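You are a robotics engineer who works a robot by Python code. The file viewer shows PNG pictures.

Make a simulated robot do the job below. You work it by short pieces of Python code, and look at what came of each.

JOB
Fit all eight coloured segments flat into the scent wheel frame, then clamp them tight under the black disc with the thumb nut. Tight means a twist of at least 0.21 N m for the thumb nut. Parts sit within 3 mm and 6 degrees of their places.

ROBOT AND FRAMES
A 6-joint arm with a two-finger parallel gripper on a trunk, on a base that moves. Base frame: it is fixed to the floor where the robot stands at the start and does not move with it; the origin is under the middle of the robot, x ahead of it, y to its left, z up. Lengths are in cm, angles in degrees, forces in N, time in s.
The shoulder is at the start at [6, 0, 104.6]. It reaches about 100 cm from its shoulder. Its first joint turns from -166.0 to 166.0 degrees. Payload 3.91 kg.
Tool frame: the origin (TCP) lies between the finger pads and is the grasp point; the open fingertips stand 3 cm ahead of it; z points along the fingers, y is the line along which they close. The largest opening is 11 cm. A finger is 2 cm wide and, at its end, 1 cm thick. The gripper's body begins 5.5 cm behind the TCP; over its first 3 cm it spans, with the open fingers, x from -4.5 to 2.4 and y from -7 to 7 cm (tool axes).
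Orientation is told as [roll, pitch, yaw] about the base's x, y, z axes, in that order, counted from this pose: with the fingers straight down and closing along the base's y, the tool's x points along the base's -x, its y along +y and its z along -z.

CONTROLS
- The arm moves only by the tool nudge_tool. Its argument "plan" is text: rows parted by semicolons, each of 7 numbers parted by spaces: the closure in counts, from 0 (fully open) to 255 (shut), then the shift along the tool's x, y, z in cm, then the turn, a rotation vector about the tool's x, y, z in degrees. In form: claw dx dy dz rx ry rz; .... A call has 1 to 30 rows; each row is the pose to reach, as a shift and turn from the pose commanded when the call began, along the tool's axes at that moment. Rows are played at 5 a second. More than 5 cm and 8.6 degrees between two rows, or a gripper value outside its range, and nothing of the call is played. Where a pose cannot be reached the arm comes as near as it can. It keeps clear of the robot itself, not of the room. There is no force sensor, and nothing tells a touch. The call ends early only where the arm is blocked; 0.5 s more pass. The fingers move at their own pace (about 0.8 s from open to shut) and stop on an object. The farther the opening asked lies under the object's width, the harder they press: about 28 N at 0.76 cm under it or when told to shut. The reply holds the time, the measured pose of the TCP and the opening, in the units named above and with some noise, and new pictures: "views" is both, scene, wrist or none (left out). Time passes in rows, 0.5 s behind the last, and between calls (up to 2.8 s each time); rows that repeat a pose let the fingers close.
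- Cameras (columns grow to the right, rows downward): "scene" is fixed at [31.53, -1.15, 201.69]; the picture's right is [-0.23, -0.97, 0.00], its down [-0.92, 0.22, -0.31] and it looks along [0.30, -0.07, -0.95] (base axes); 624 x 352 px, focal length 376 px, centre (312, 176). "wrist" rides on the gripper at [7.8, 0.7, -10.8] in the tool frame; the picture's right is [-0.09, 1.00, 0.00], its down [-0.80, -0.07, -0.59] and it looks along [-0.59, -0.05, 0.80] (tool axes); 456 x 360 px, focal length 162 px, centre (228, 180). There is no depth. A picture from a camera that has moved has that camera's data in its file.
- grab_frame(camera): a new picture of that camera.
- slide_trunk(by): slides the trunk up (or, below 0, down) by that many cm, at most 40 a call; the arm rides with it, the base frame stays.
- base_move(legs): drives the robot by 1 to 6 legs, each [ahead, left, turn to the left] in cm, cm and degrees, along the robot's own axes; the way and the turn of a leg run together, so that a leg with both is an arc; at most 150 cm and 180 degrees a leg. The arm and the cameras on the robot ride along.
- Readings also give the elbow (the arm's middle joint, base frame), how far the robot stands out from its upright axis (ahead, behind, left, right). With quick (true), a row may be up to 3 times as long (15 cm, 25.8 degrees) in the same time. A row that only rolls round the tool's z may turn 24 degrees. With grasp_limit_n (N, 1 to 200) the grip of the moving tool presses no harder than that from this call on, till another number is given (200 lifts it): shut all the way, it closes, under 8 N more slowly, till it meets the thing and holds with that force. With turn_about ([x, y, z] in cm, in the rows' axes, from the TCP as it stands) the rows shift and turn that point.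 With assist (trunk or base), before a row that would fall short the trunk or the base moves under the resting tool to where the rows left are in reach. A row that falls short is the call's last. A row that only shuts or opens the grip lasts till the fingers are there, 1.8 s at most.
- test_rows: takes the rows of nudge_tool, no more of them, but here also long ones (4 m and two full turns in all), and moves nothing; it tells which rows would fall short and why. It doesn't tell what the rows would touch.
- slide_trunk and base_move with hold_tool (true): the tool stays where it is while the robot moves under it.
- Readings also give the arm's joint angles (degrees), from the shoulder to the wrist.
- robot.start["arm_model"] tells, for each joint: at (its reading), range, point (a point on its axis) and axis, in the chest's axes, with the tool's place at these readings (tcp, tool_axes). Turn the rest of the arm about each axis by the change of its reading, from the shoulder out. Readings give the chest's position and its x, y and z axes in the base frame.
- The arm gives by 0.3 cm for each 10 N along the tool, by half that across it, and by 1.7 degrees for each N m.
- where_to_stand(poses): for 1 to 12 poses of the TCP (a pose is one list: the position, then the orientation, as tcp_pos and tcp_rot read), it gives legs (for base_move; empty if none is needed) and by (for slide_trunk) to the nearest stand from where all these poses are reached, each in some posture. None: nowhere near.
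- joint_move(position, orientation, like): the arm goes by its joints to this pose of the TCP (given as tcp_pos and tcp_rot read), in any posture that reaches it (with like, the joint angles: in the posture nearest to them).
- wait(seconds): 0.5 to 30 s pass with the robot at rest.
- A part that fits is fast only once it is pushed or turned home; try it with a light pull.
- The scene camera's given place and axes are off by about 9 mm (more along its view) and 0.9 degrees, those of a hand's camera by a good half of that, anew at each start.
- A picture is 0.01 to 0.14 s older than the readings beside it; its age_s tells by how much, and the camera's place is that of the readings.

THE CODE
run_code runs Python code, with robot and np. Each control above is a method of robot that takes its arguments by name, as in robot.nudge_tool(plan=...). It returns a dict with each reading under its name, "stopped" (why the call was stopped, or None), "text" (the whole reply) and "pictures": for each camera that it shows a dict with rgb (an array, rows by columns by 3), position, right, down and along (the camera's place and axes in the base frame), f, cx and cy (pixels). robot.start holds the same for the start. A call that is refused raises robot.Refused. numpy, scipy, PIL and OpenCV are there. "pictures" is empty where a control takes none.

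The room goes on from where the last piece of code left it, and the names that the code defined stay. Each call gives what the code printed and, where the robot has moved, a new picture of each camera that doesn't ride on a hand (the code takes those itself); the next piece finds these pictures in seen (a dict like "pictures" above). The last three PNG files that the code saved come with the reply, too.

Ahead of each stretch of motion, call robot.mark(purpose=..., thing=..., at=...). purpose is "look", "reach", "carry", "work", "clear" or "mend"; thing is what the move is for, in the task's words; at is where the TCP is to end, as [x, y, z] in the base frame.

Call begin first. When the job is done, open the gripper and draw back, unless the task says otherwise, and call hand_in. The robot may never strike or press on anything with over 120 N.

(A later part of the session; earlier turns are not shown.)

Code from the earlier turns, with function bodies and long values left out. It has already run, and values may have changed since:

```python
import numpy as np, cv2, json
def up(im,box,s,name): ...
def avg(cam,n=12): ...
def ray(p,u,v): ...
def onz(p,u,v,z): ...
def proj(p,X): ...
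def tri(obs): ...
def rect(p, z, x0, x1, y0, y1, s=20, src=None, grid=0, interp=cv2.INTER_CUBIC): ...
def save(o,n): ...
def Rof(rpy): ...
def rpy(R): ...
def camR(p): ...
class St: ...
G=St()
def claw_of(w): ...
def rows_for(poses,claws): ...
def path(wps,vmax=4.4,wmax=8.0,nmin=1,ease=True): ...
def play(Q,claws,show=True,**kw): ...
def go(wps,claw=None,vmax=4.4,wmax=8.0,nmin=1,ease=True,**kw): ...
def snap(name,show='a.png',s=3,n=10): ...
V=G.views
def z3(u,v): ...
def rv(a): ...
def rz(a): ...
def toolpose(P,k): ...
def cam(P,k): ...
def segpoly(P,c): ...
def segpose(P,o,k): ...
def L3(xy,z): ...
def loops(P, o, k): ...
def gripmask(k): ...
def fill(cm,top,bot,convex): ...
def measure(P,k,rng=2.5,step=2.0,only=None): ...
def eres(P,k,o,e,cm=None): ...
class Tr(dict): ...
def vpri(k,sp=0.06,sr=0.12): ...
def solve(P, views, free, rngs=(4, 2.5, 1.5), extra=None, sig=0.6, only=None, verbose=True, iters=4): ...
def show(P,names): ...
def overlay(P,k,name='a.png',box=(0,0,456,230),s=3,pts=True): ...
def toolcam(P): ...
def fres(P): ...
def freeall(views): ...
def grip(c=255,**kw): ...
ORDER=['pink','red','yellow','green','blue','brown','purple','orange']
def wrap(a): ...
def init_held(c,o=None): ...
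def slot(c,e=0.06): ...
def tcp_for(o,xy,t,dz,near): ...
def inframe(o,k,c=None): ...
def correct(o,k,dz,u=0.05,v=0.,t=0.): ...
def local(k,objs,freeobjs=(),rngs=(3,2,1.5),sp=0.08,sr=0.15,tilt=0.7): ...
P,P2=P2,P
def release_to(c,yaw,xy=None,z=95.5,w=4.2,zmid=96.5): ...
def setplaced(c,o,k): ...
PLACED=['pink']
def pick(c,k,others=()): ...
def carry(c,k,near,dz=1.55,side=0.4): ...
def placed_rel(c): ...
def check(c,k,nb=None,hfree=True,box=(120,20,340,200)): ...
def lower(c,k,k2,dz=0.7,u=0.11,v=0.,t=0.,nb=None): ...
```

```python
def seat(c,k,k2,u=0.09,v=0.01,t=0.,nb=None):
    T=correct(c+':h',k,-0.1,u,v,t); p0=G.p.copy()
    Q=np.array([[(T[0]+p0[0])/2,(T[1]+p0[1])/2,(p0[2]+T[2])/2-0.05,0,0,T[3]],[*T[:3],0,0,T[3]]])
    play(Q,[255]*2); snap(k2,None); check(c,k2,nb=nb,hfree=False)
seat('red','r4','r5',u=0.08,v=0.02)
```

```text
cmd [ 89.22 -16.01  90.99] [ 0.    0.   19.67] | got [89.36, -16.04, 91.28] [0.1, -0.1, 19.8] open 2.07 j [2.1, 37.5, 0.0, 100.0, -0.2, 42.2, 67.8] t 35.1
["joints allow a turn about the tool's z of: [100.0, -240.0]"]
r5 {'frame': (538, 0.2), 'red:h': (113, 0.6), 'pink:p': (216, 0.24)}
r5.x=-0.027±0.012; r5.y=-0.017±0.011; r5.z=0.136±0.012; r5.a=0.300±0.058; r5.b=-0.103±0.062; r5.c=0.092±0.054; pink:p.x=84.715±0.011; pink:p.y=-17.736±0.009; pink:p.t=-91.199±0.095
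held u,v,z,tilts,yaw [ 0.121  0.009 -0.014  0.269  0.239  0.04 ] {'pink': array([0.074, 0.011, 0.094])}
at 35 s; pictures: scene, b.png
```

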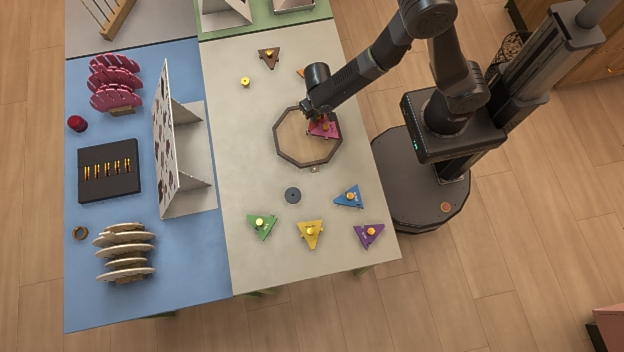

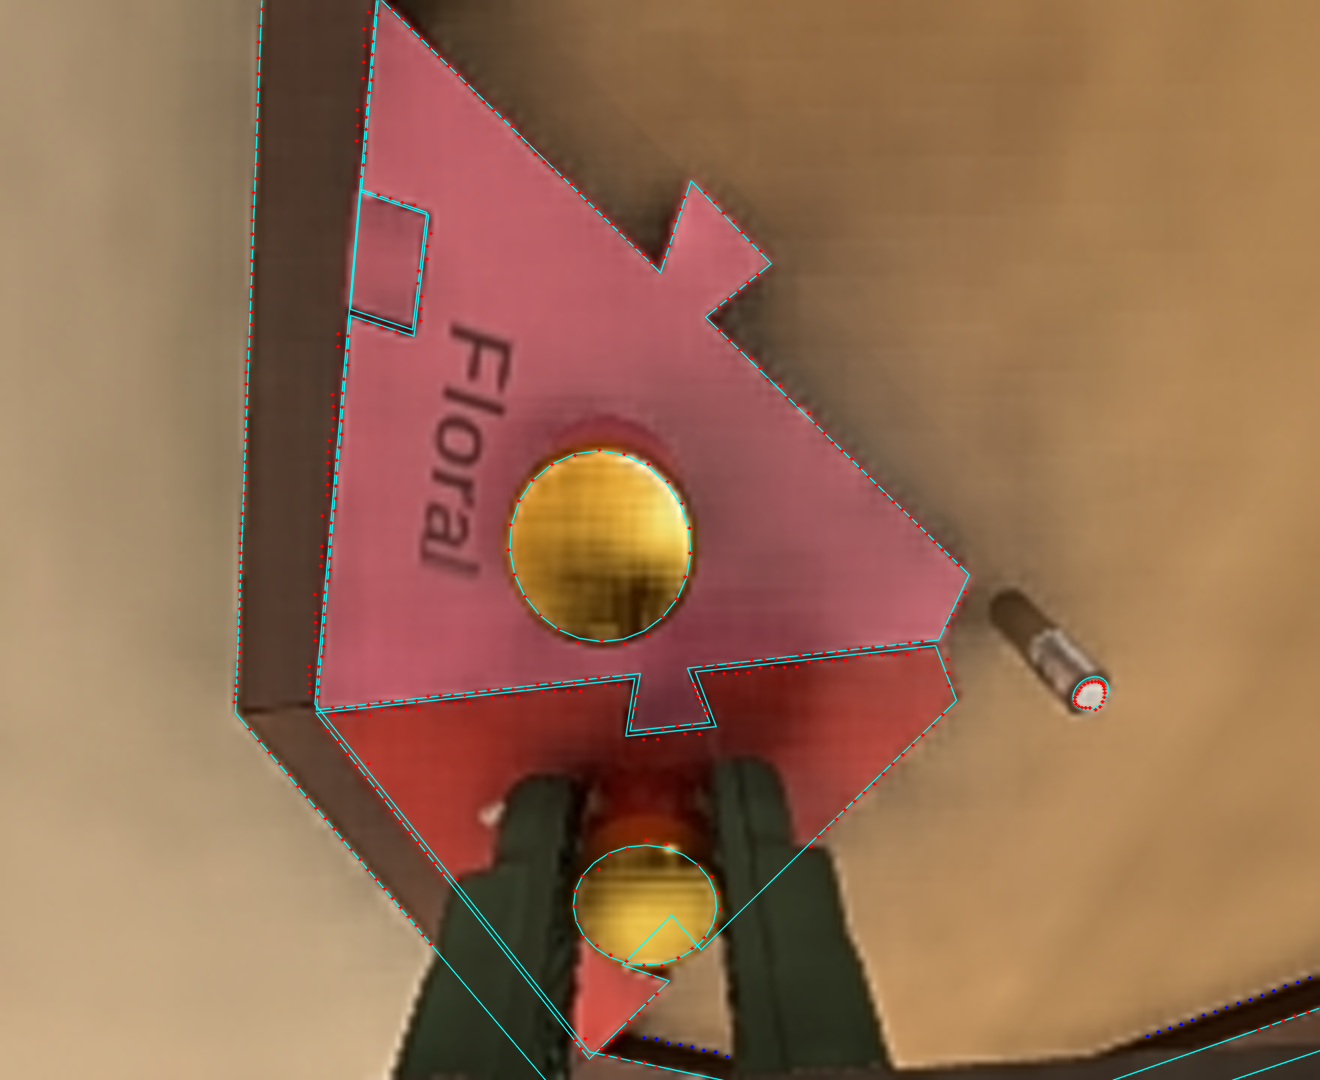

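```python
setplaced('red','red:h','r5'); PLACED.append('red')
release_to('yellow',40,w=5)
snap('y1')
P['yellow:t.x']-=0.1
local('y1',['yellow:t','purple:t','blue:t','green:t'],['yellow:t','purple:t','blue:t','green:t'],rngs=(4,3,2,1.5),sp=0.02,sr=0.04)
overlay(P,'y1','b.png')
```

```text
["joints allow a turn about the tool's z of: [100.0, -240.0]"]
cmd [52.27 -5.   95.5 ] [ 0.  0. 40.] | got [52.37, -5.05, 95.48] [-0.1, 0.1, 40.0] open 5.04 j [-34.6, 50.2, 0.0, 64.9, 0.1, 65.0, 84.0] t 38.7
["joints allow a turn about the tool's z of: [80.0, -250.0]"]
y1 {'yellow:t': (124, 0.26), 'purple:t': (109, 0.11), 'blue:t': (176, 0.13), 'green:t': (5, 0.12)}
y1.x=-0.001±0.020; y1.y=-0.000±0.020; y1.z=-0.022±0.018; y1.a=0.012±0.038; y1.b=0.012±0.039; y1.c=-0.000±0.040; yellow:t.x=52.446±0.026; yellow:t.y=-4.903±0.024; yellow:t.t=-6.018±0.196; purple:t.x=48.209±0.028; purple:t.y=-22.571±0.026; purple:t.t=103.343±0.283; blue:t.x=60.331±0.028; blue:t.y=-19.430±0.028; blue:t.t=-91.580±0.156; green:t.x=58.757±0.366; green:t.y=9.726±0.349; green:t.t=-133.555±1.170
at 39 s; pictures: scene, a.png, b.png
```

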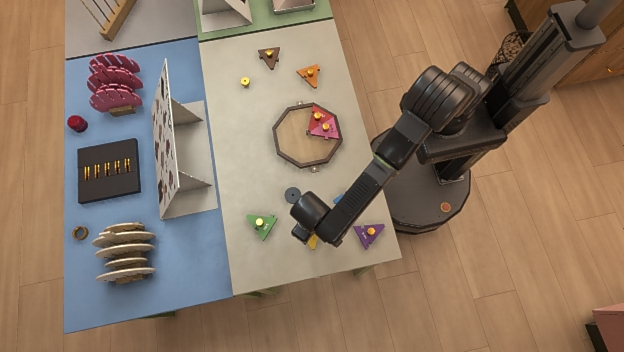

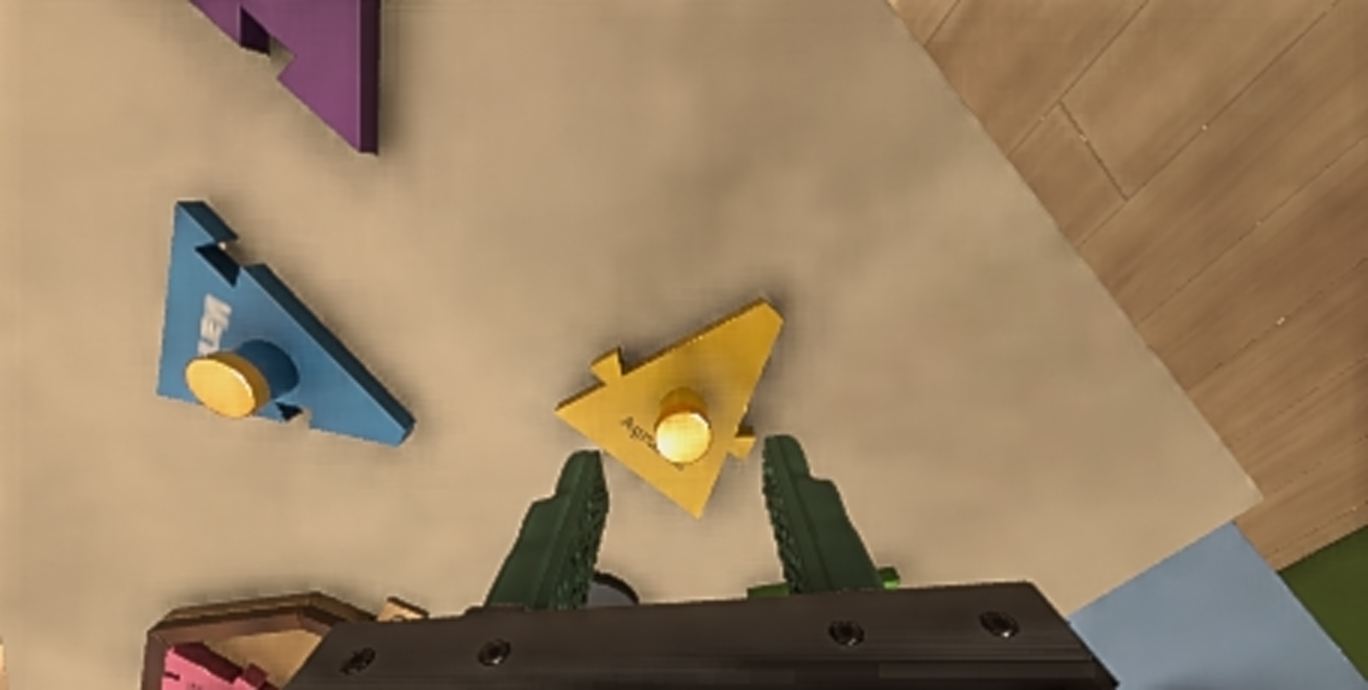

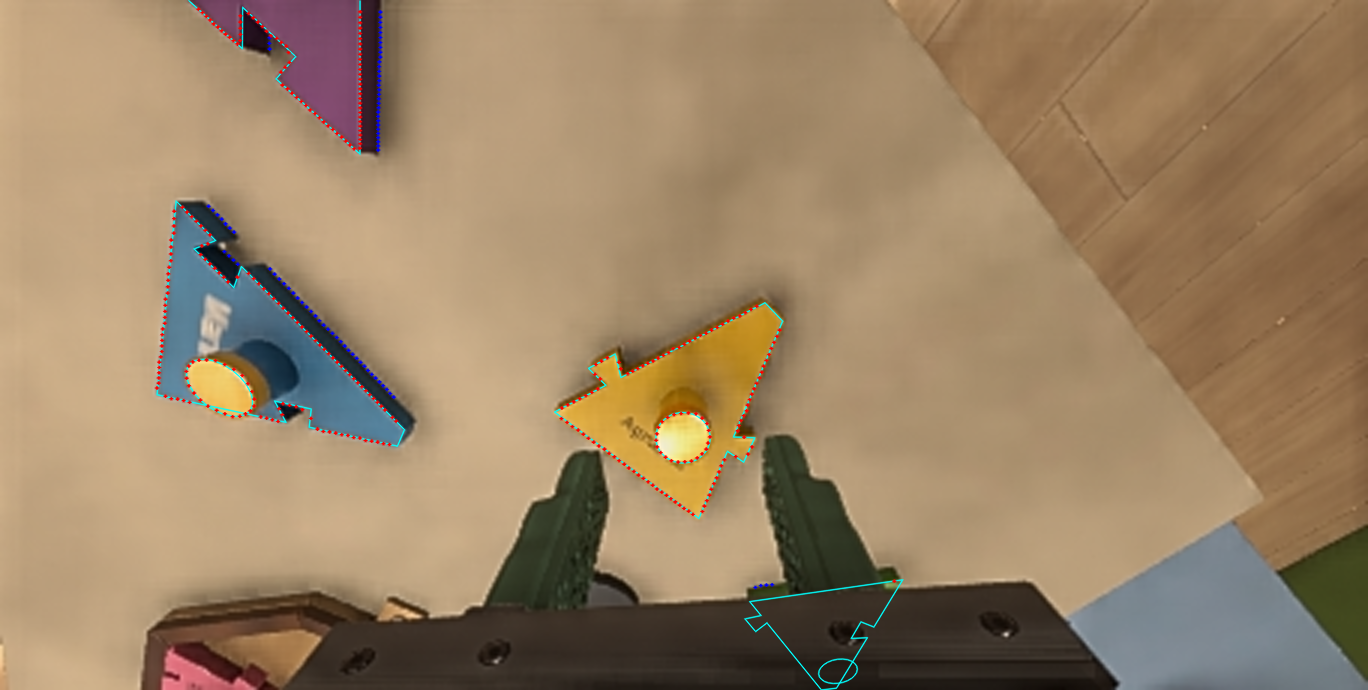

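```python
pick('yellow','y2',['blue:t'])
vs=['v1','v2','v3','v4','v5','v6','v7','r1','r2','r3','y1','y2']; fr=freeall(vs)
sd=solve(P,vs,fr,rngs=(2,1.5),extra=[fres])
show(P,[n for n in fr if n[0] in 'mFzAy' or '.s' in n or len(n)<4])
overlay(P,'y2','b.png',(150,70,310,200),7)
```

```text
cmd [52.45 -4.9  90.18] [ 0.  0. 40.] | got [52.55, -4.81, 90.2] [-0.2, 0.0, 40.0] open 2.04 j [-34.3, 54.4, 0.0, 66.5, 0.0, 59.2, 83.7] t 41.2
["joints allow a turn about the tool's z of: [80.0, -250.0]"]
y2 {'yellow:h': (140, 0.19), 'blue:t': (188, 0.13)}
y2.x=0.077±0.025; y2.y=0.044±0.022; y2.z=0.003±0.026; y2.a=0.015±0.067; y2.b=-0.024±0.073; y2.c=0.092±0.064; yellow:h.x=-0.072±0.019; yellow:h.y=0.030±0.013; yellow:h.t=-46.098±0.167; yellow:h.z=-3.237±0.037; yellow:h.a=-0.225±0.336; yellow:h.b=-0.136±0.295
v1 {'frame': (61, 0.14), 'purple:t': (76, 0.14), 'blue:t': (64, 0.17), 'yellow:t': (65, 0.12)}
v2 {'frame': (538, 0.19), 'pink:t': (84, 0.18), 'orange:t': (63, 0.16), 'green:t': (75, 0.13)}
v3 {'frame': (407, 0.14), 'pink:t': (137, 0.17), 'orange:t': (69, 0.14)}
v4 {'frame': (315, 0.14), 'pink:h': (164, 0.11)}
v5 {'frame': (557, 0.21), 'pink:h': (137, 0.13)}
v6 {'frame': (615, 0.23), 'pink:h': (147, 0.1)}
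v7 {'frame': (619, 0.21), 'pink:h': (159, 0.08)}
r1 {'frame': (31, 0.22), 'red:t': (164, 0.16), 'brown:t': (46, 0.12), 'orange:t': (193, 0.1)}
r2 {'red:h': (159, 0.19), 'orange:t': (308, 0.15), 'brown:t': (47, 0.17)}
r3 {'frame': (517, 0.18), 'red:h': (152, 0.27), 'pink:p': (157, 0.2)}
y1 {'yellow:t': (151, 0.17), 'purple:t': (109, 0.11), 'blue:t': (178, 0.13), 'green:t': (5, 0.22)}
y2 {'yellow:h': (138, 0.15), 'blue:t': (191, 0.12)}
m.x=-0.183±0.030; m.y=0.041±0.023; m.z=-0.182±0.085; m.a=0.208±0.046; m.b=0.170±0.051; m.c=-0.128±0.079; wx=0.959±0.019; ztip=3.042±0.079; dop=0.151±0.043; Ro=9.852±0.016; Ri=1.148±0.015; Uk=6.291±0.017; rk=1.031±0.008; hk=2.602±0.017; th=1.118±0.008; zt=85.807±0.085; zf=86.792±0.084; zr=87.608±0.084; zk=87.581±0.136; Ai=10.002±0.014; Ao=11.185±0.016; kv=-1.798±0.016; kw=0.609±0.038; kd=0.787±0.067; knw=0.636±0.014; knd=0.804±0.022; rp=0.203±0.014; zp=90.323±0.087; tn=0.355±0.018; tw=0.624±0.018; td=0.893±0.007; nn=0.450±0.021; nw=0.716±0.021; nd=0.894±0.008; F.x=84.860±0.022; F.y=-11.358±0.022; F.t=-91.247±0.084; purple.sl=8.934±0.075; purple.sr=7.691±0.023; blue.sl=5.300±0.032; blue.sr=8.899±0.024; yellow.sl=6.524±0.062; yellow.sr=7.712±0.030; yellow:t.x=52.330±0.043; yellow:t.y=-4.969±0.044; yellow:t.t=-5.972±0.195; pink.sl=5.308±0.019; pink.sr=6.501±0.022; orange.sl=6.490±0.020; orange.sr=8.905±0.020; green.sl=9.020±0.300; green.sr=6.550±0.300; red.sl=7.713±0.090; red.sr=5.284±0.023; brown.sl=7.780±0.300; brown.sr=5.365±0.024; y1.x=-0.082±0.039; y1.y=-0.038±0.040; y1.z=-0.065±0.034; y1.a=-0.015±0.089; y1.b=0.085±0.101; y1.c=-0.023±0.084; y2.x=-0.004±0.043; y2.y=0.036±0.040; y2.z=-0.009±0.042; y2.a=0.008±0.102; y2.b=-0.005±0.109; y2.c=0.027±0.101; yellow:h.x=-0.096±0.033; yellow:h.y=0.019±0.022; yellow:h.t=-46.025±0.210; yellow:h.z=-3.194±0.092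; yellow:h.a=-0.274±0.466; yellow:h.b=-0.032±0.386
at 41 s; pictures: scene, b.png
```

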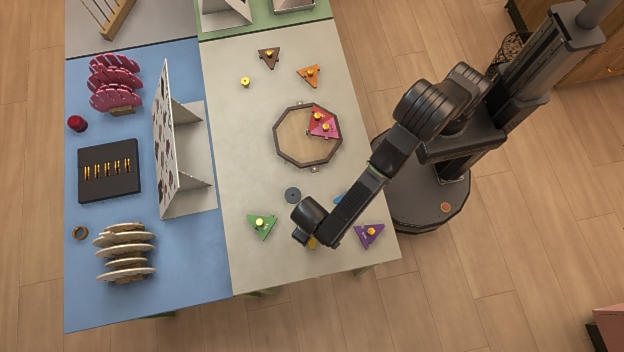

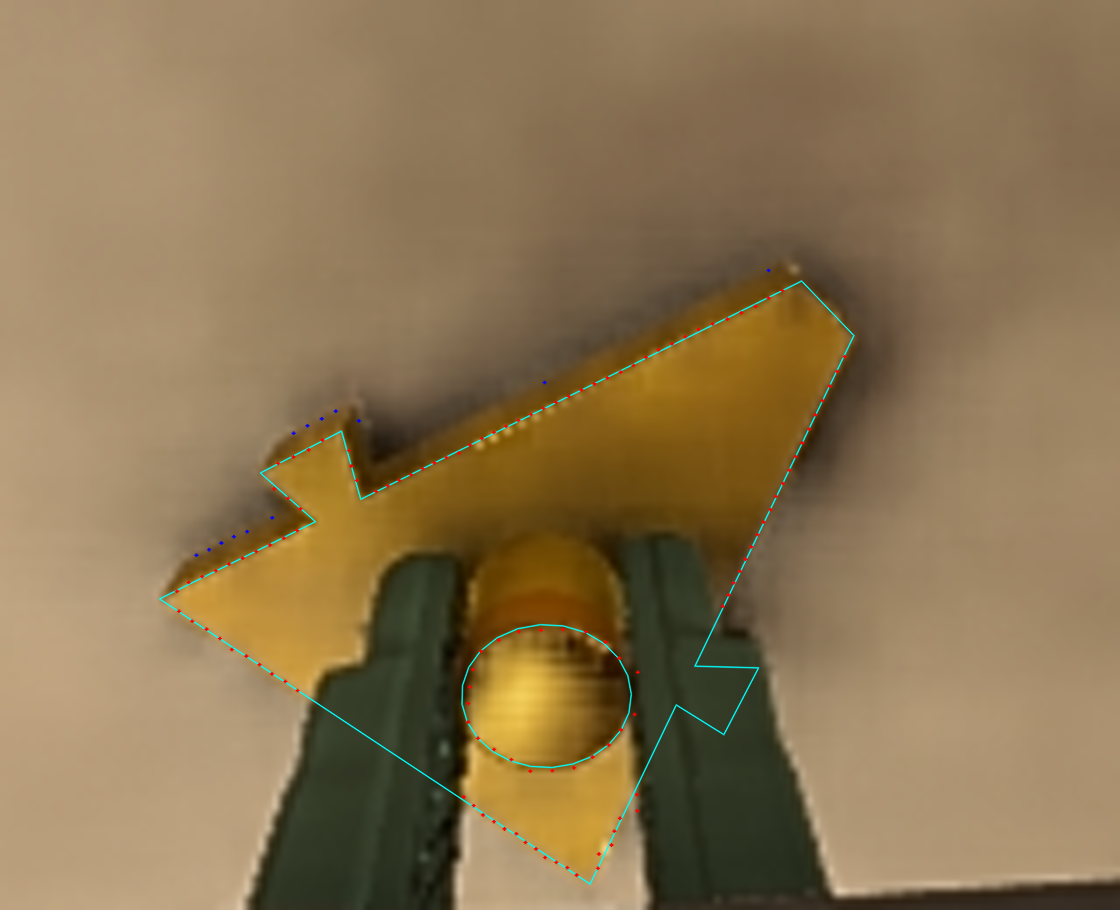

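```python
P.update({'green.sl':8.9,'green.sr':6.5,'brown.sl':7.7,'brown.sr':5.3,'yellow.sl':6.5,'red.sl':7.7,'purple.sl':8.9})
carry('yellow','y3',45,dz=1.5)
check('yellow','y3',nb=['red','pink'],hfree=False)
```

```text
cmd [ 91.34 -11.44  92.6 ] [ 0.    0.   44.78] | got [91.66, -11.54, 92.9] [-0.2, 0.1, 44.5] open 2.04 j [4.6, 40.3, 0.0, 90.5, -0.2, 49.2, 40.6] t 44.2
["joints allow a turn about the tool's z of: [130.0, -210.0]"]
y3 {'frame': (505, 0.14), 'yellow:h': (141, 0.21), 'pink:p': (150, 0.12), 'red:p': (129, 0.16)}
y3.x=0.129±0.015; y3.y=0.049±0.015; y3.z=0.027±0.011; y3.a=0.040±0.067; y3.b=-0.074±0.067; y3.c=-0.233±0.056; red:p.x=89.294±0.015; red:p.y=-15.967±0.013; red:p.t=-46.169±0.164; pink:p.x=84.738±0.014; pink:p.y=-17.717±0.010; pink:p.t=-91.072±0.115
held u,v,z,tilts,yaw [ 0.242  0.054  1.527 -0.125 -0.292 -0.233] {'red': array([0.104, 0.016, 0.078]), 'pink': array([0.068, 0.016, 0.175])}
at 44 s; pictures: scene, a.png, b.png
```

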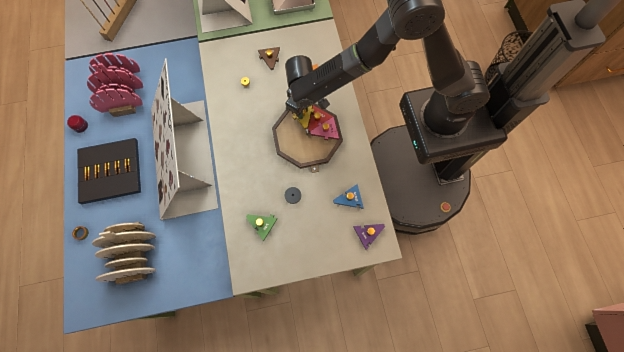

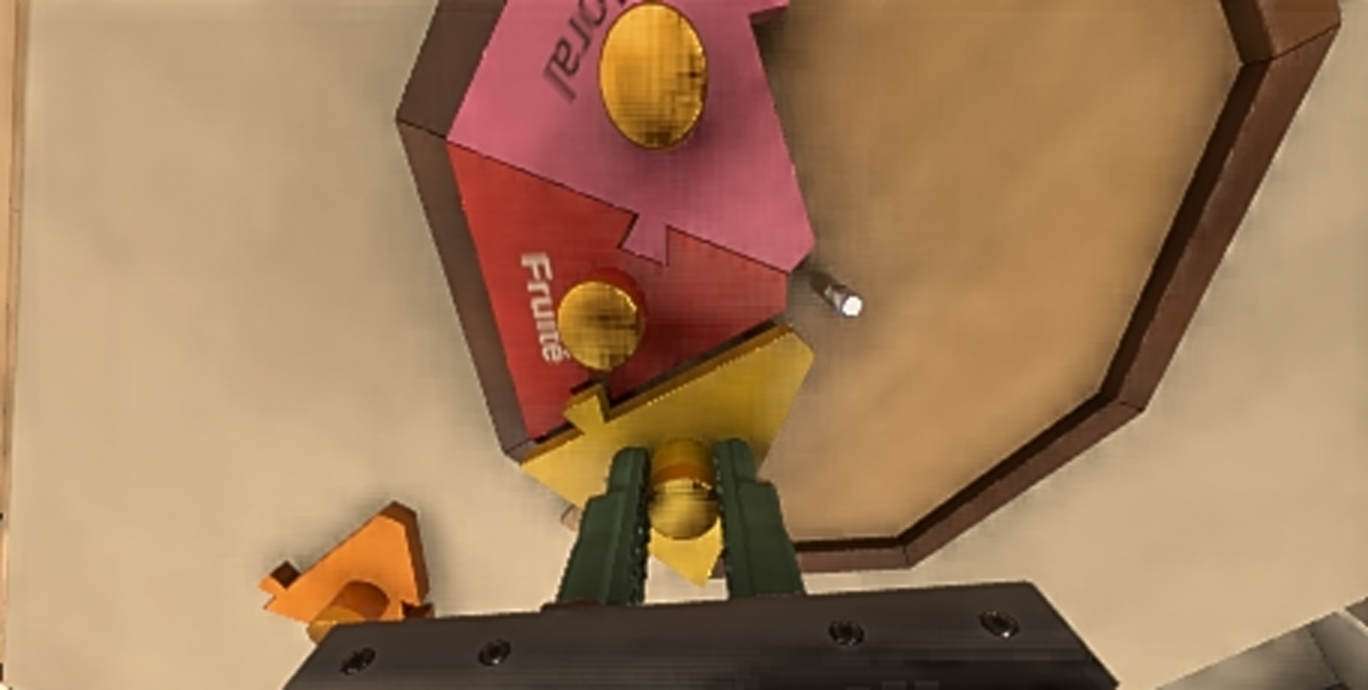

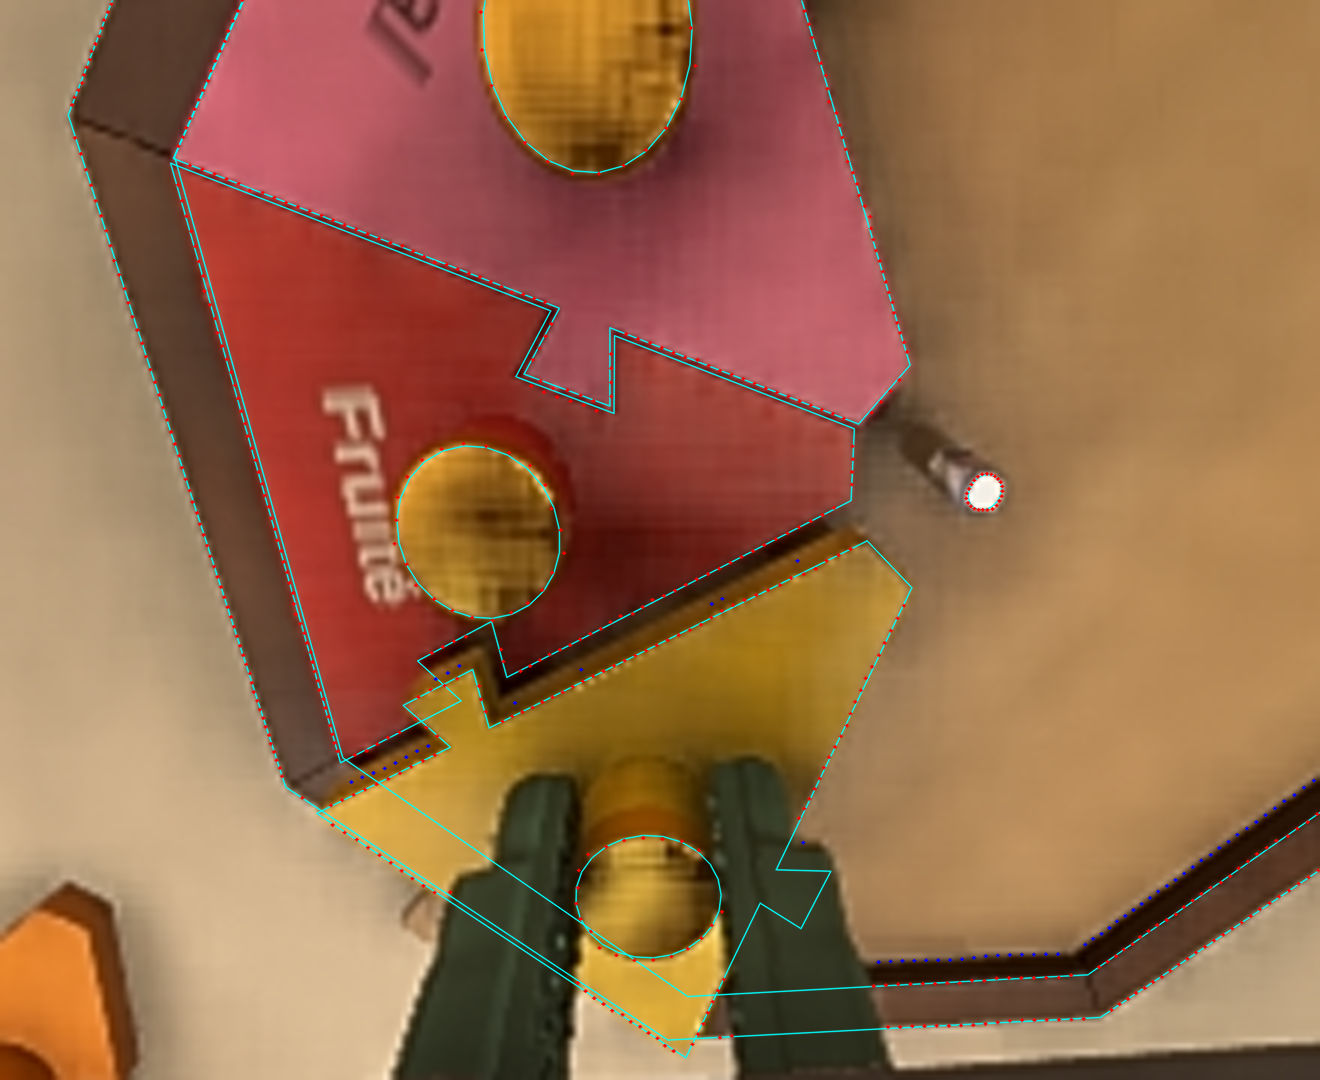

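```python
lower('yellow','y3','y4',u=0.09,v=0.01,nb=['red','pink'])
```

```text
cmd [ 91.19 -11.48  91.78] [ 0.    0.   45.01] | got [91.46, -11.39, 92.07] [-0.3, -0.1, 45.1] open 2.04 j [4.3, 41.0, 0.0, 90.8, -0.3, 48.1, 40.4] t 45.1
["joints allow a turn about the tool's z of: [130.0, -210.0]"]
y4 {'frame': (519, 0.13), 'yellow:h': (131, 0.32), 'pink:p': (157, 0.11), 'red:p': (143, 0.1)}
y4.x=0.091±0.014; y4.y=0.089±0.014; y4.z=0.137±0.010; y4.a=0.114±0.061; y4.b=-0.145±0.066; y4.c=0.000±0.054; red:p.x=89.308±0.012; red:p.y=-15.944±0.011; red:p.t=-46.210±0.115; pink:p.x=84.728±0.013; pink:p.y=-17.720±0.009; pink:p.t=-91.118±0.107
held u,v,z,tilts,yaw [ 0.055  0.054  0.81  -0.05  -0.362  0.233] {'red': array([0.097, 0.042, 0.037]), 'pink': array([0.072, 0.007, 0.129])}
at 45 s; pictures: scene, b.png
```

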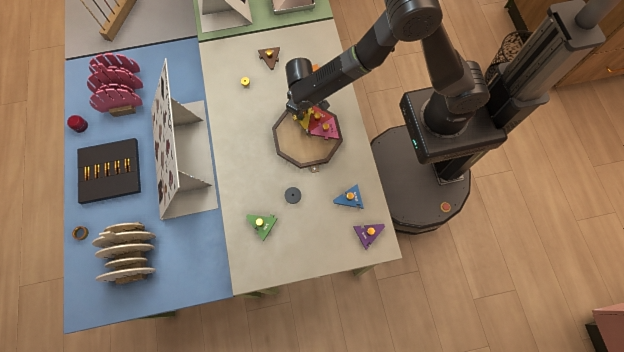

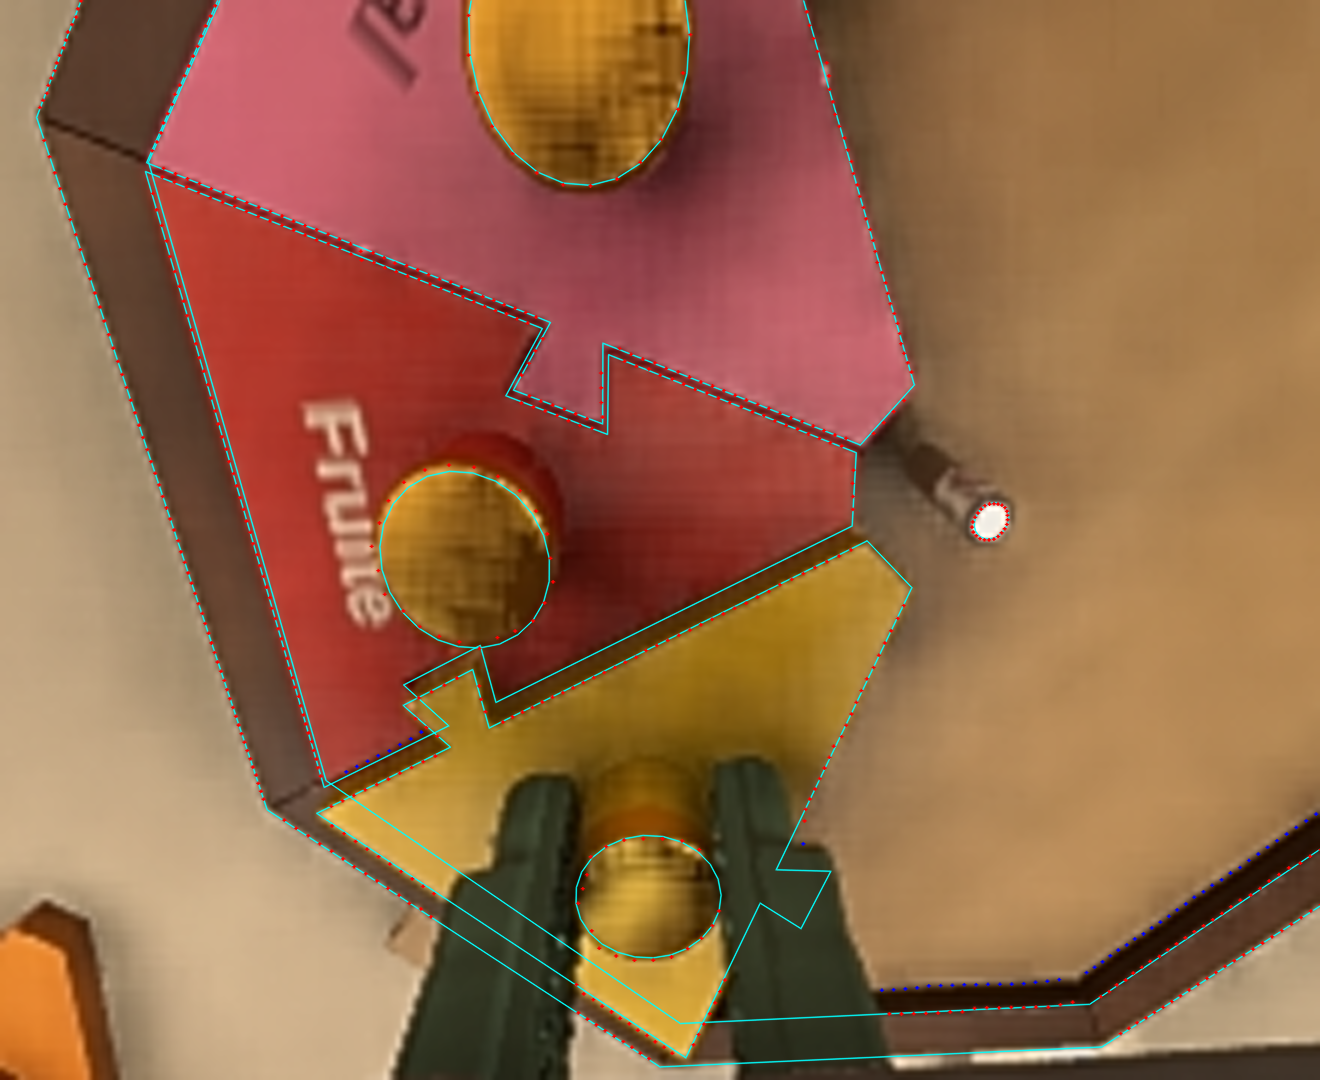

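```python
seat('yellow','y4','y5',u=0.085,v=0.02,t=0.05,nb=['red','pink'])
```

```text
cmd [ 91.22 -11.52  90.87] [ 0.    0.   44.83] | got [91.28, -11.59, 91.7] [0.4, -0.2, 45.0] open 2.04 j [4.4, 41.4, 0.0, 91.2, 0.3, 47.1, 39.9] t 45.8
["joints allow a turn about the tool's z of: [130.0, -210.0]"]
y5 {'frame': (357, 0.48), 'yellow:h': (125, 1.64), 'pink:p': (169, 0.16), 'red:p': (192, 0.27)}
y5.x=-0.016±0.018; y5.y=-0.055±0.014; y5.z=0.535±0.011; y5.a=0.375±0.069; y5.b=0.119±0.086; y5.c=-0.085±0.088; red:p.x=89.338±0.013; red:p.y=-15.914±0.011; red:p.t=-46.514±0.127; pink:p.x=84.757±0.014; pink:p.y=-17.694±0.011; pink:p.t=-91.451±0.123
held u,v,z,tilts,yaw [-0.034 -0.112  0.298  0.206 -0.091 -0.035] {'red': array([ 0.096,  0.084, -0.267]), 'pink': array([ 0.046,  0.035, -0.204])}
at 46 s; pictures: scene, b.png
```

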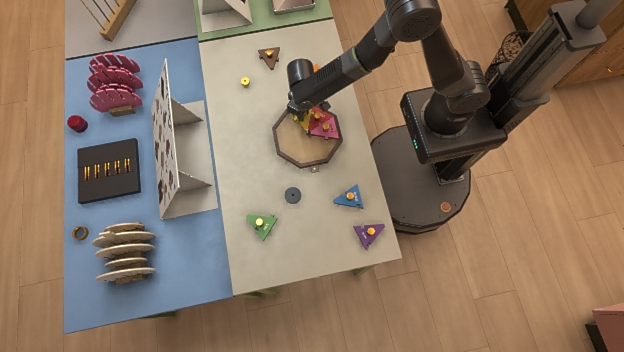

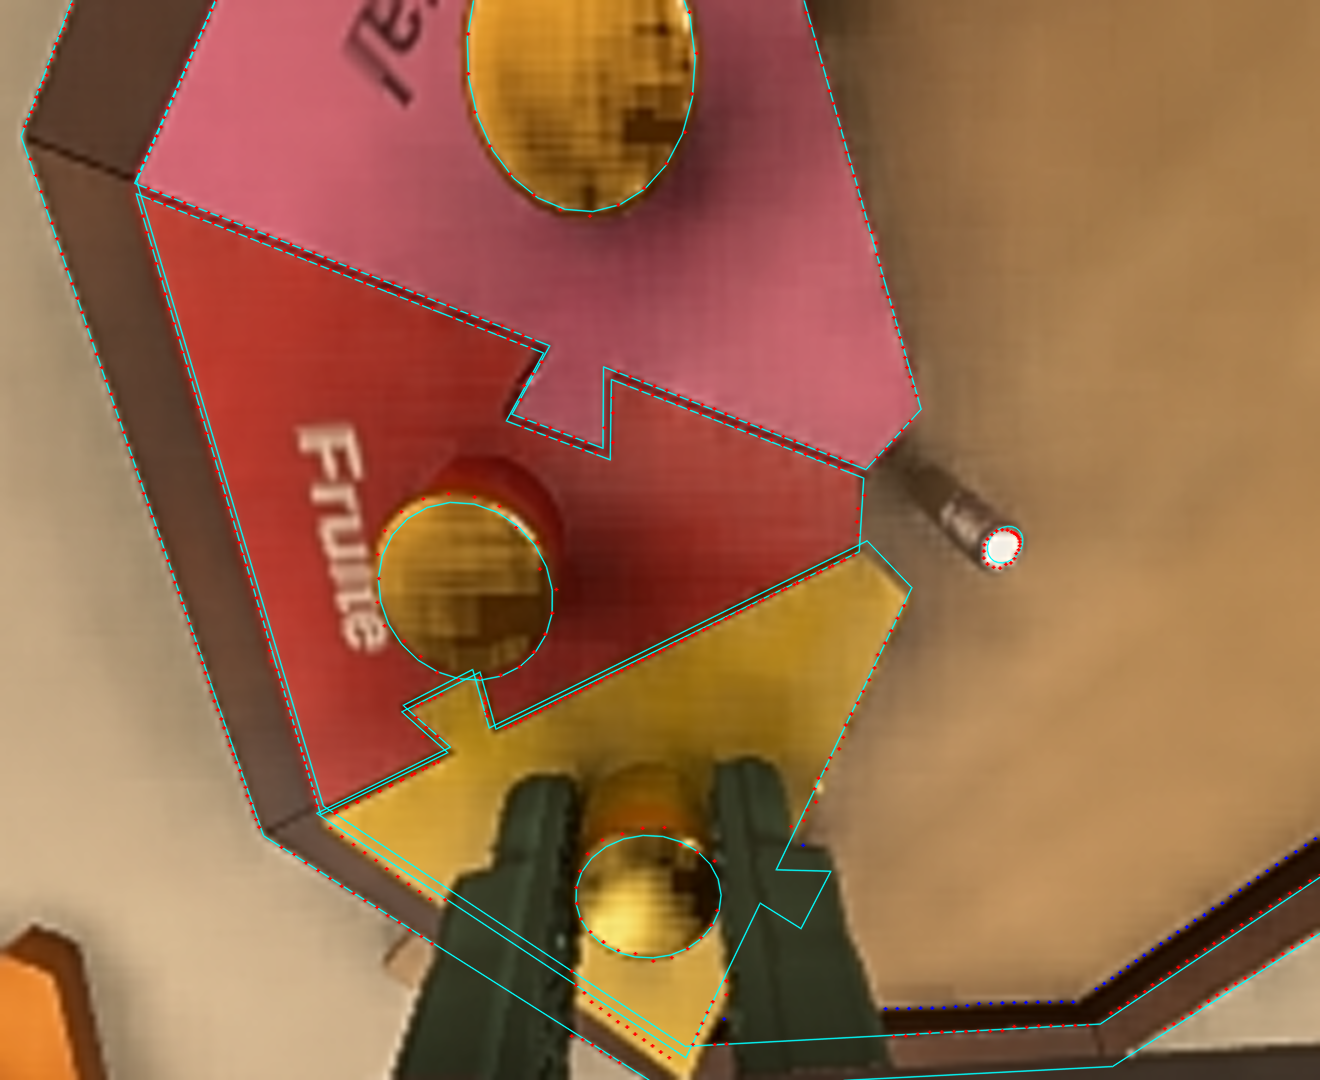

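```python
for a in 'xyztab': P['yellow:h2.'+a]=P['yellow:h.'+a]
V['y5']['objs']=['frame','yellow:h2','pink:p','red:p']
fr=vpri('y5',0.5,0.8)
fr.update({'yellow:h2.x':(None,.3),'yellow:h2.y':(None,.1),'yellow:h2.z':(None,.3),'yellow:h2.t':(None,2),'yellow:h2.a':(0,2),'yellow:h2.b':(0,5)})
for o in ('red:p','pink:p'): fr.update({o+'.x':(None,.3),o+'.y':(None,.3),o+'.t':(None,2),o+'.a':(0,2),o+'.b':(0,2),o+'.z':(0,.1)})
solve(P,['y5'],fr,rngs=(4,3,2,1.5)); show(P,fr); print(inframe('yellow:h2','y5'))
def corners(o,k):
    c=o.split(':')[0]; th=P['F.t']+45*ORDER.index(c); b=loops(P,o,k)[0][2]
    return ((b-[P['F.x'],P['F.y'],P['zf']])@rz(th)).round(2)
print(corners('yellow:h2','y5'))
overlay(P,'y5','b.png',(150,70,310,200),8)
up(V['y5']['rgb'],(150,70,310,200),8,'a.png');up(V['y4']['rgb'],(150,70,310,200),8,'c.png')
```

```text
y5 {'frame': (518, 0.15), 'yellow:h2': (126, 0.09), 'pink:p': (167, 0.1), 'red:p': (195, 0.17)}
y5.x=-0.064±0.016; y5.y=-0.045±0.018; y5.z=0.583±0.014; y5.a=0.464±0.092; y5.b=0.206±0.081; y5.c=0.209±0.058; yellow:h2.x=0.086±0.018; yellow:h2.y=0.016±0.011; yellow:h2.z=-3.198±0.037; yellow:h2.t=-46.284±0.191; yellow:h2.a=-0.406±0.510; yellow:h2.b=-5.590±0.441; red:p.x=89.293±0.016; red:p.y=-15.915±0.016; red:p.t=-45.922±0.128; red:p.a=1.484±0.492; red:p.b=-0.235±0.406; red:p.z=0.138±0.030; pink:p.x=84.736±0.015; pink:p.y=-17.714±0.014; pink:p.t=-91.142±0.105; pink:p.a=-0.079±0.303; pink:p.b=0.170±0.360; pink:p.z=0.023±0.024
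[ 0.041  0.031  0.342  4.226 -3.936 -0.169]
[[ 1.28 -0.35 -0.04]
 [ 6.92 -2.7   0.18]
 [ 6.33 -3.41  0.08]
 [ 7.48 -3.89  0.13]
 [ 7.57 -2.97  0.2 ]
 [ 9.97 -3.97  0.29]
 [ 9.95  4.17  0.89]
 [ 6.45  2.73  0.54]
 [ 6.35  3.66  0.61]
 [ 5.2   3.18  0.49]
 [ 5.79  2.46  0.48]
 [ 1.28  0.6   0.03]]
at 46 s; pictures: b.png, a.png, c.png
```

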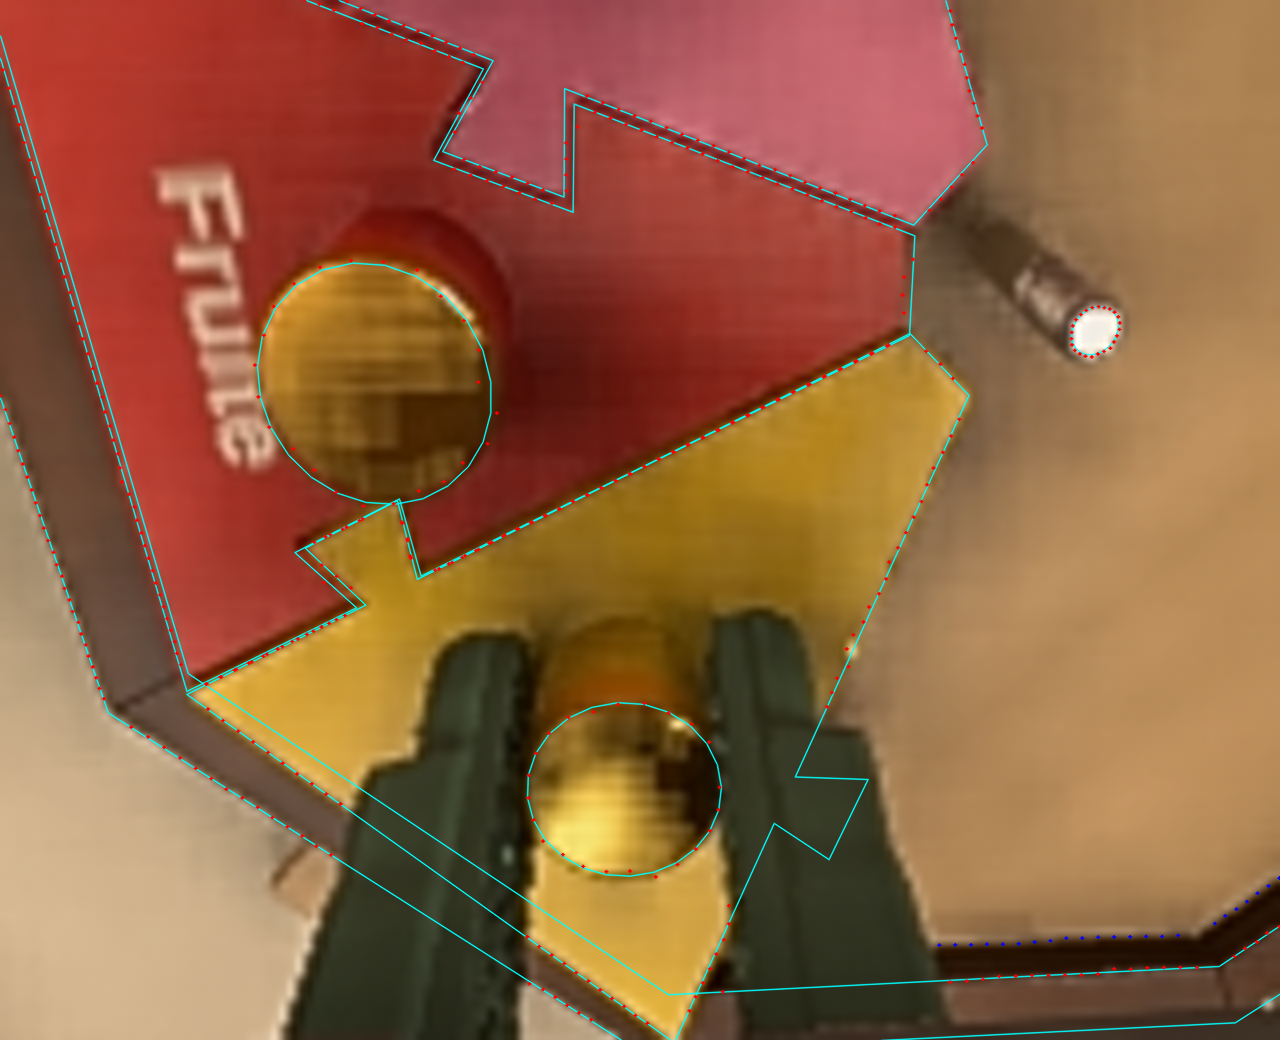

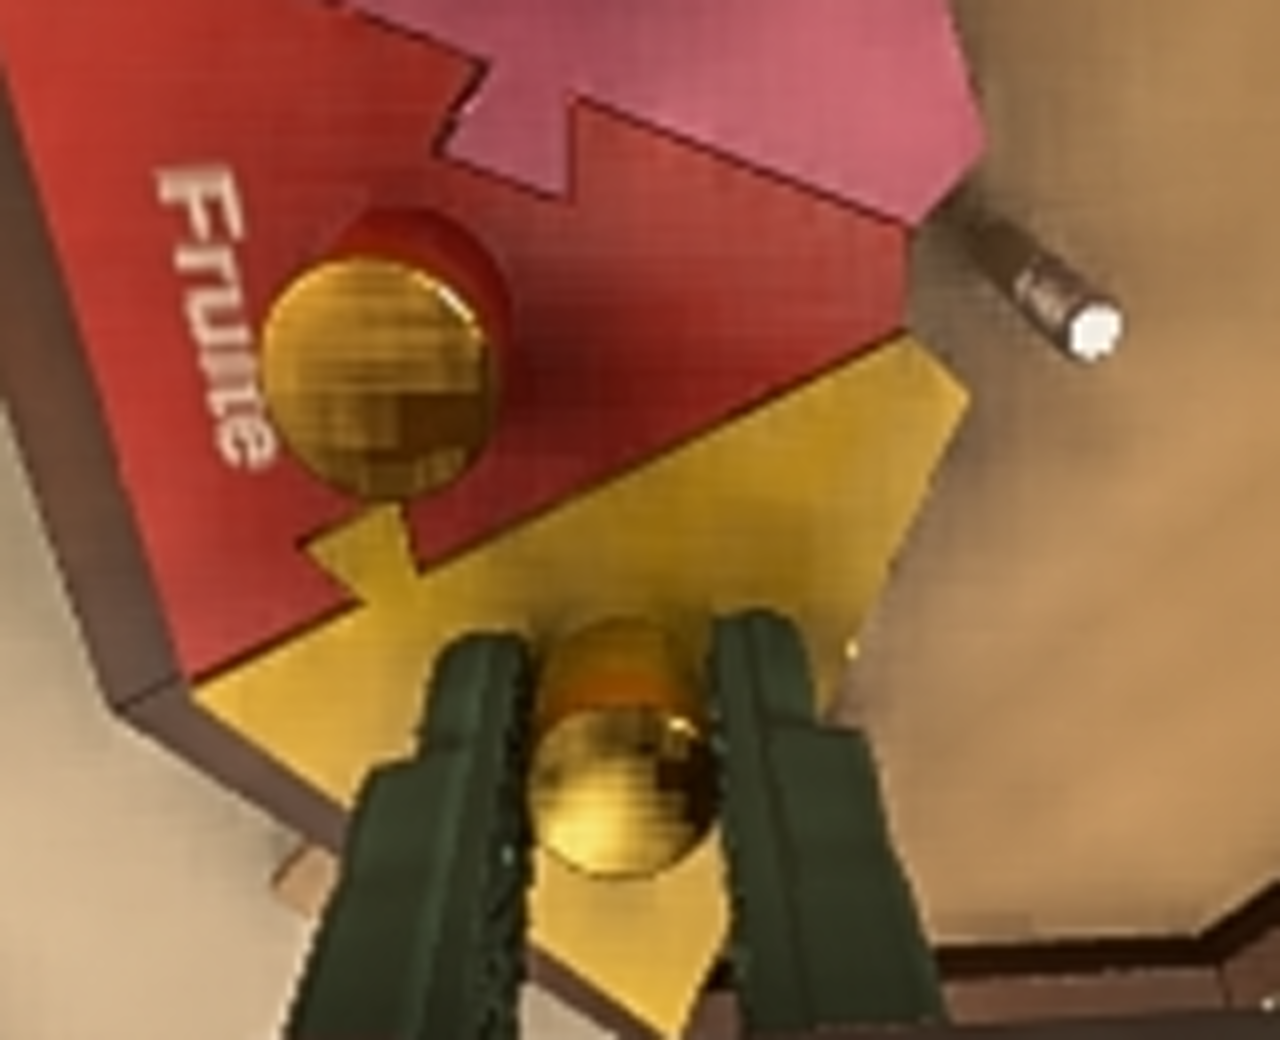

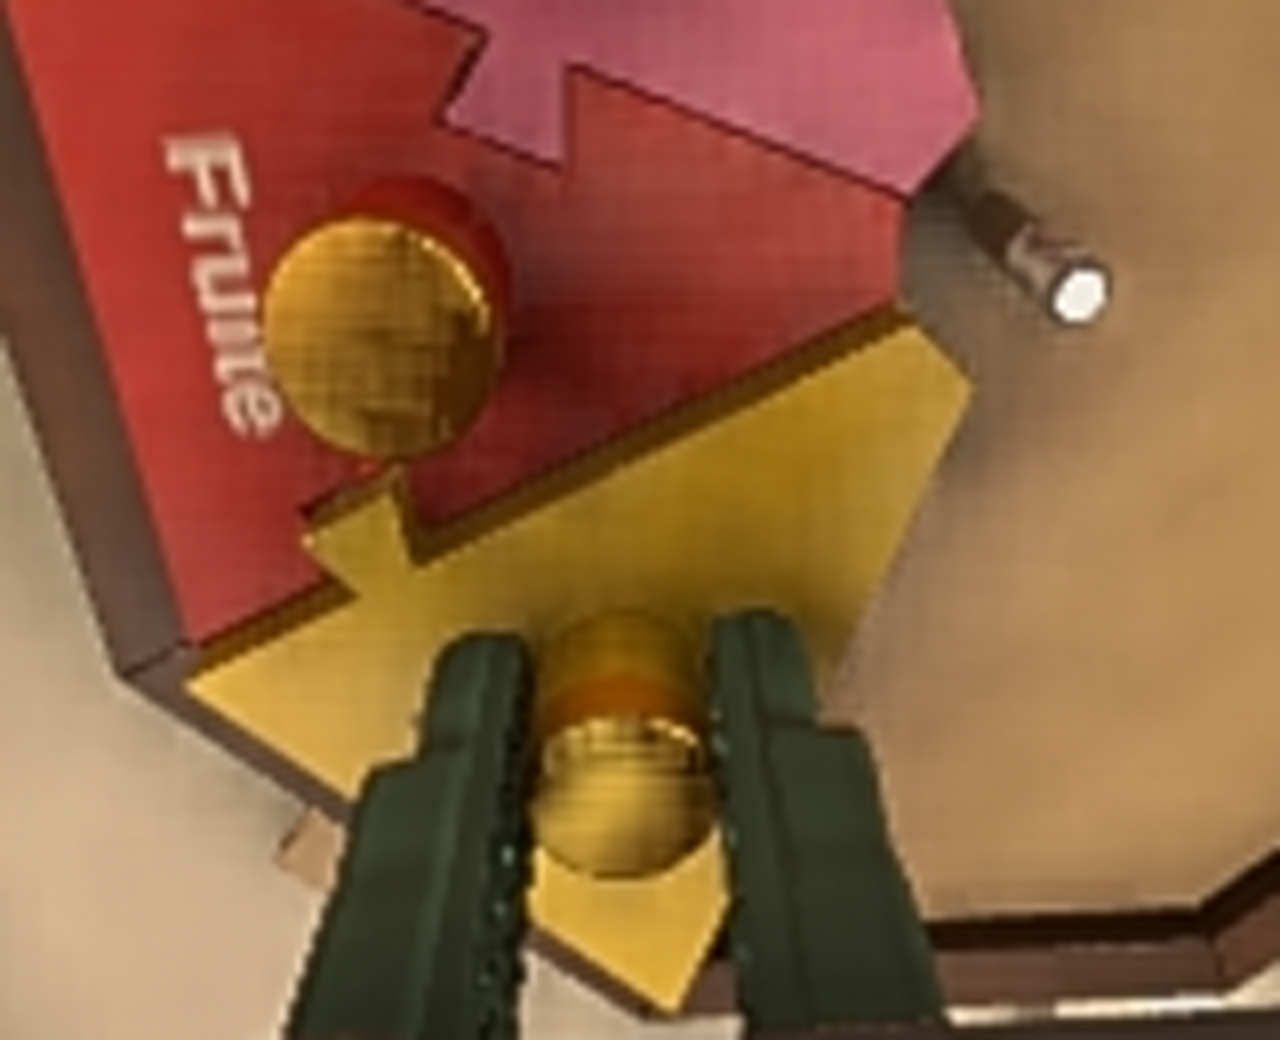

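```python
robot.mark(purpose='mend',thing='yellow segment',at=[G.p[0]-0.22,G.p[1]-0.2,G.p[2]+0.4])
p0=G.p.copy(); yw=G.rpy[2]
play(np.array([[p0[0]-0.12,p0[1]-0.11,p0[2]+0.4,0,0,yw],[p0[0]-0.24,p0[1]-0.22,p0[2]+0.42,0,0,yw]]),[255]*2)
def freefit(c,k,o,nb,box=(150,70,310,200),init=None,s=8):
    for a in 'xyztab': P[o+'.'+a]=P[(init or c+':h')+'.'+a]
    V[k]['objs']=['frame',o]+[x+':p' for x in PLACED]
    fr=vpri(k,0.5,0.8)
    fr.update({o+'.x':(None,.3),o+'.y':(None,.05),o+'.z':(None,.1),o+'.t':(None,2),o+'.a':(0,1),o+'.b':(None,5)})
    for x in nb: q=x+':p'; fr.update({q+'.x':(None,.3),q+'.y':(None,.3),q+'.t':(None,2),q+'.a':(0,1),q+'.b':(0,1),q+'.z':(0,.05)})
    solve(P,[k],fr,rngs=(5,4,3,2,1.5)); show(P,fr); print('held',inframe(o,k),{x:placed_rel(x) for x in nb}); print(corners(o,k)[[0,5,-7,-1]].tolist())
    overlay(P,k,'b.png',box,s)
snap('y6',None); P['y6.z']=0.2; freefit('yellow','y6','yellow:h3',['red','pink'],init='yellow:h2')
```

```text
cmd [ 90.98 -11.74  91.29] [ 0.    0.   44.83] | got [91.28, -11.58, 91.7] [0.1, 0.0, 44.8] open 2.04 j [4.3, 41.2, 0.0, 91.3, 0.1, 47.3, 40.2] t 46.3
["joints allow a turn about the tool's z of: [130.0, -210.0]"]
y6 {'frame': (517, 0.14), 'yellow:h3': (124, 0.08), 'pink:p': (167, 0.1), 'red:p': (193, 0.18)}
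y6.x=0.179±0.016; y6.y=0.176±0.018; y6.z=0.161±0.013; y6.a=0.306±0.089; y6.b=0.159±0.082; y6.c=0.185±0.057; yellow:h3.x=0.085±0.018; yellow:h3.y=0.018±0.011; yellow:h3.z=-3.194±0.034; yellow:h3.t=-46.270±0.187; yellow:h3.a=-0.276±0.491; yellow:h3.b=-5.629±0.447; red:p.x=89.295±0.016; red:p.y=-15.899±0.016; red:p.t=-46.098±0.132; red:p.a=0.462±0.543; red:p.b=-0.783±0.395; red:p.z=0.091±0.027; pink:p.x=84.738±0.015; pink:p.y=-17.719±0.013; pink:p.t=-91.139±0.105; pink:p.a=-0.028±0.289; pink:p.b=0.132±0.346; pink:p.z=0.011±0.022
held [ 0.044  0.024  0.344  4.186 -3.921 -0.17 ] {'red': array([0.056, 0.063, 0.149]), 'pink': array([0.071, 0.017, 0.108])}
[[1.28, -0.35, -0.04], [9.97, -3.98, 0.3], [9.97, -3.98, 0.3], [1.28, 0.59, 0.03]]
at 46 s; pictures: scene, b.png
```

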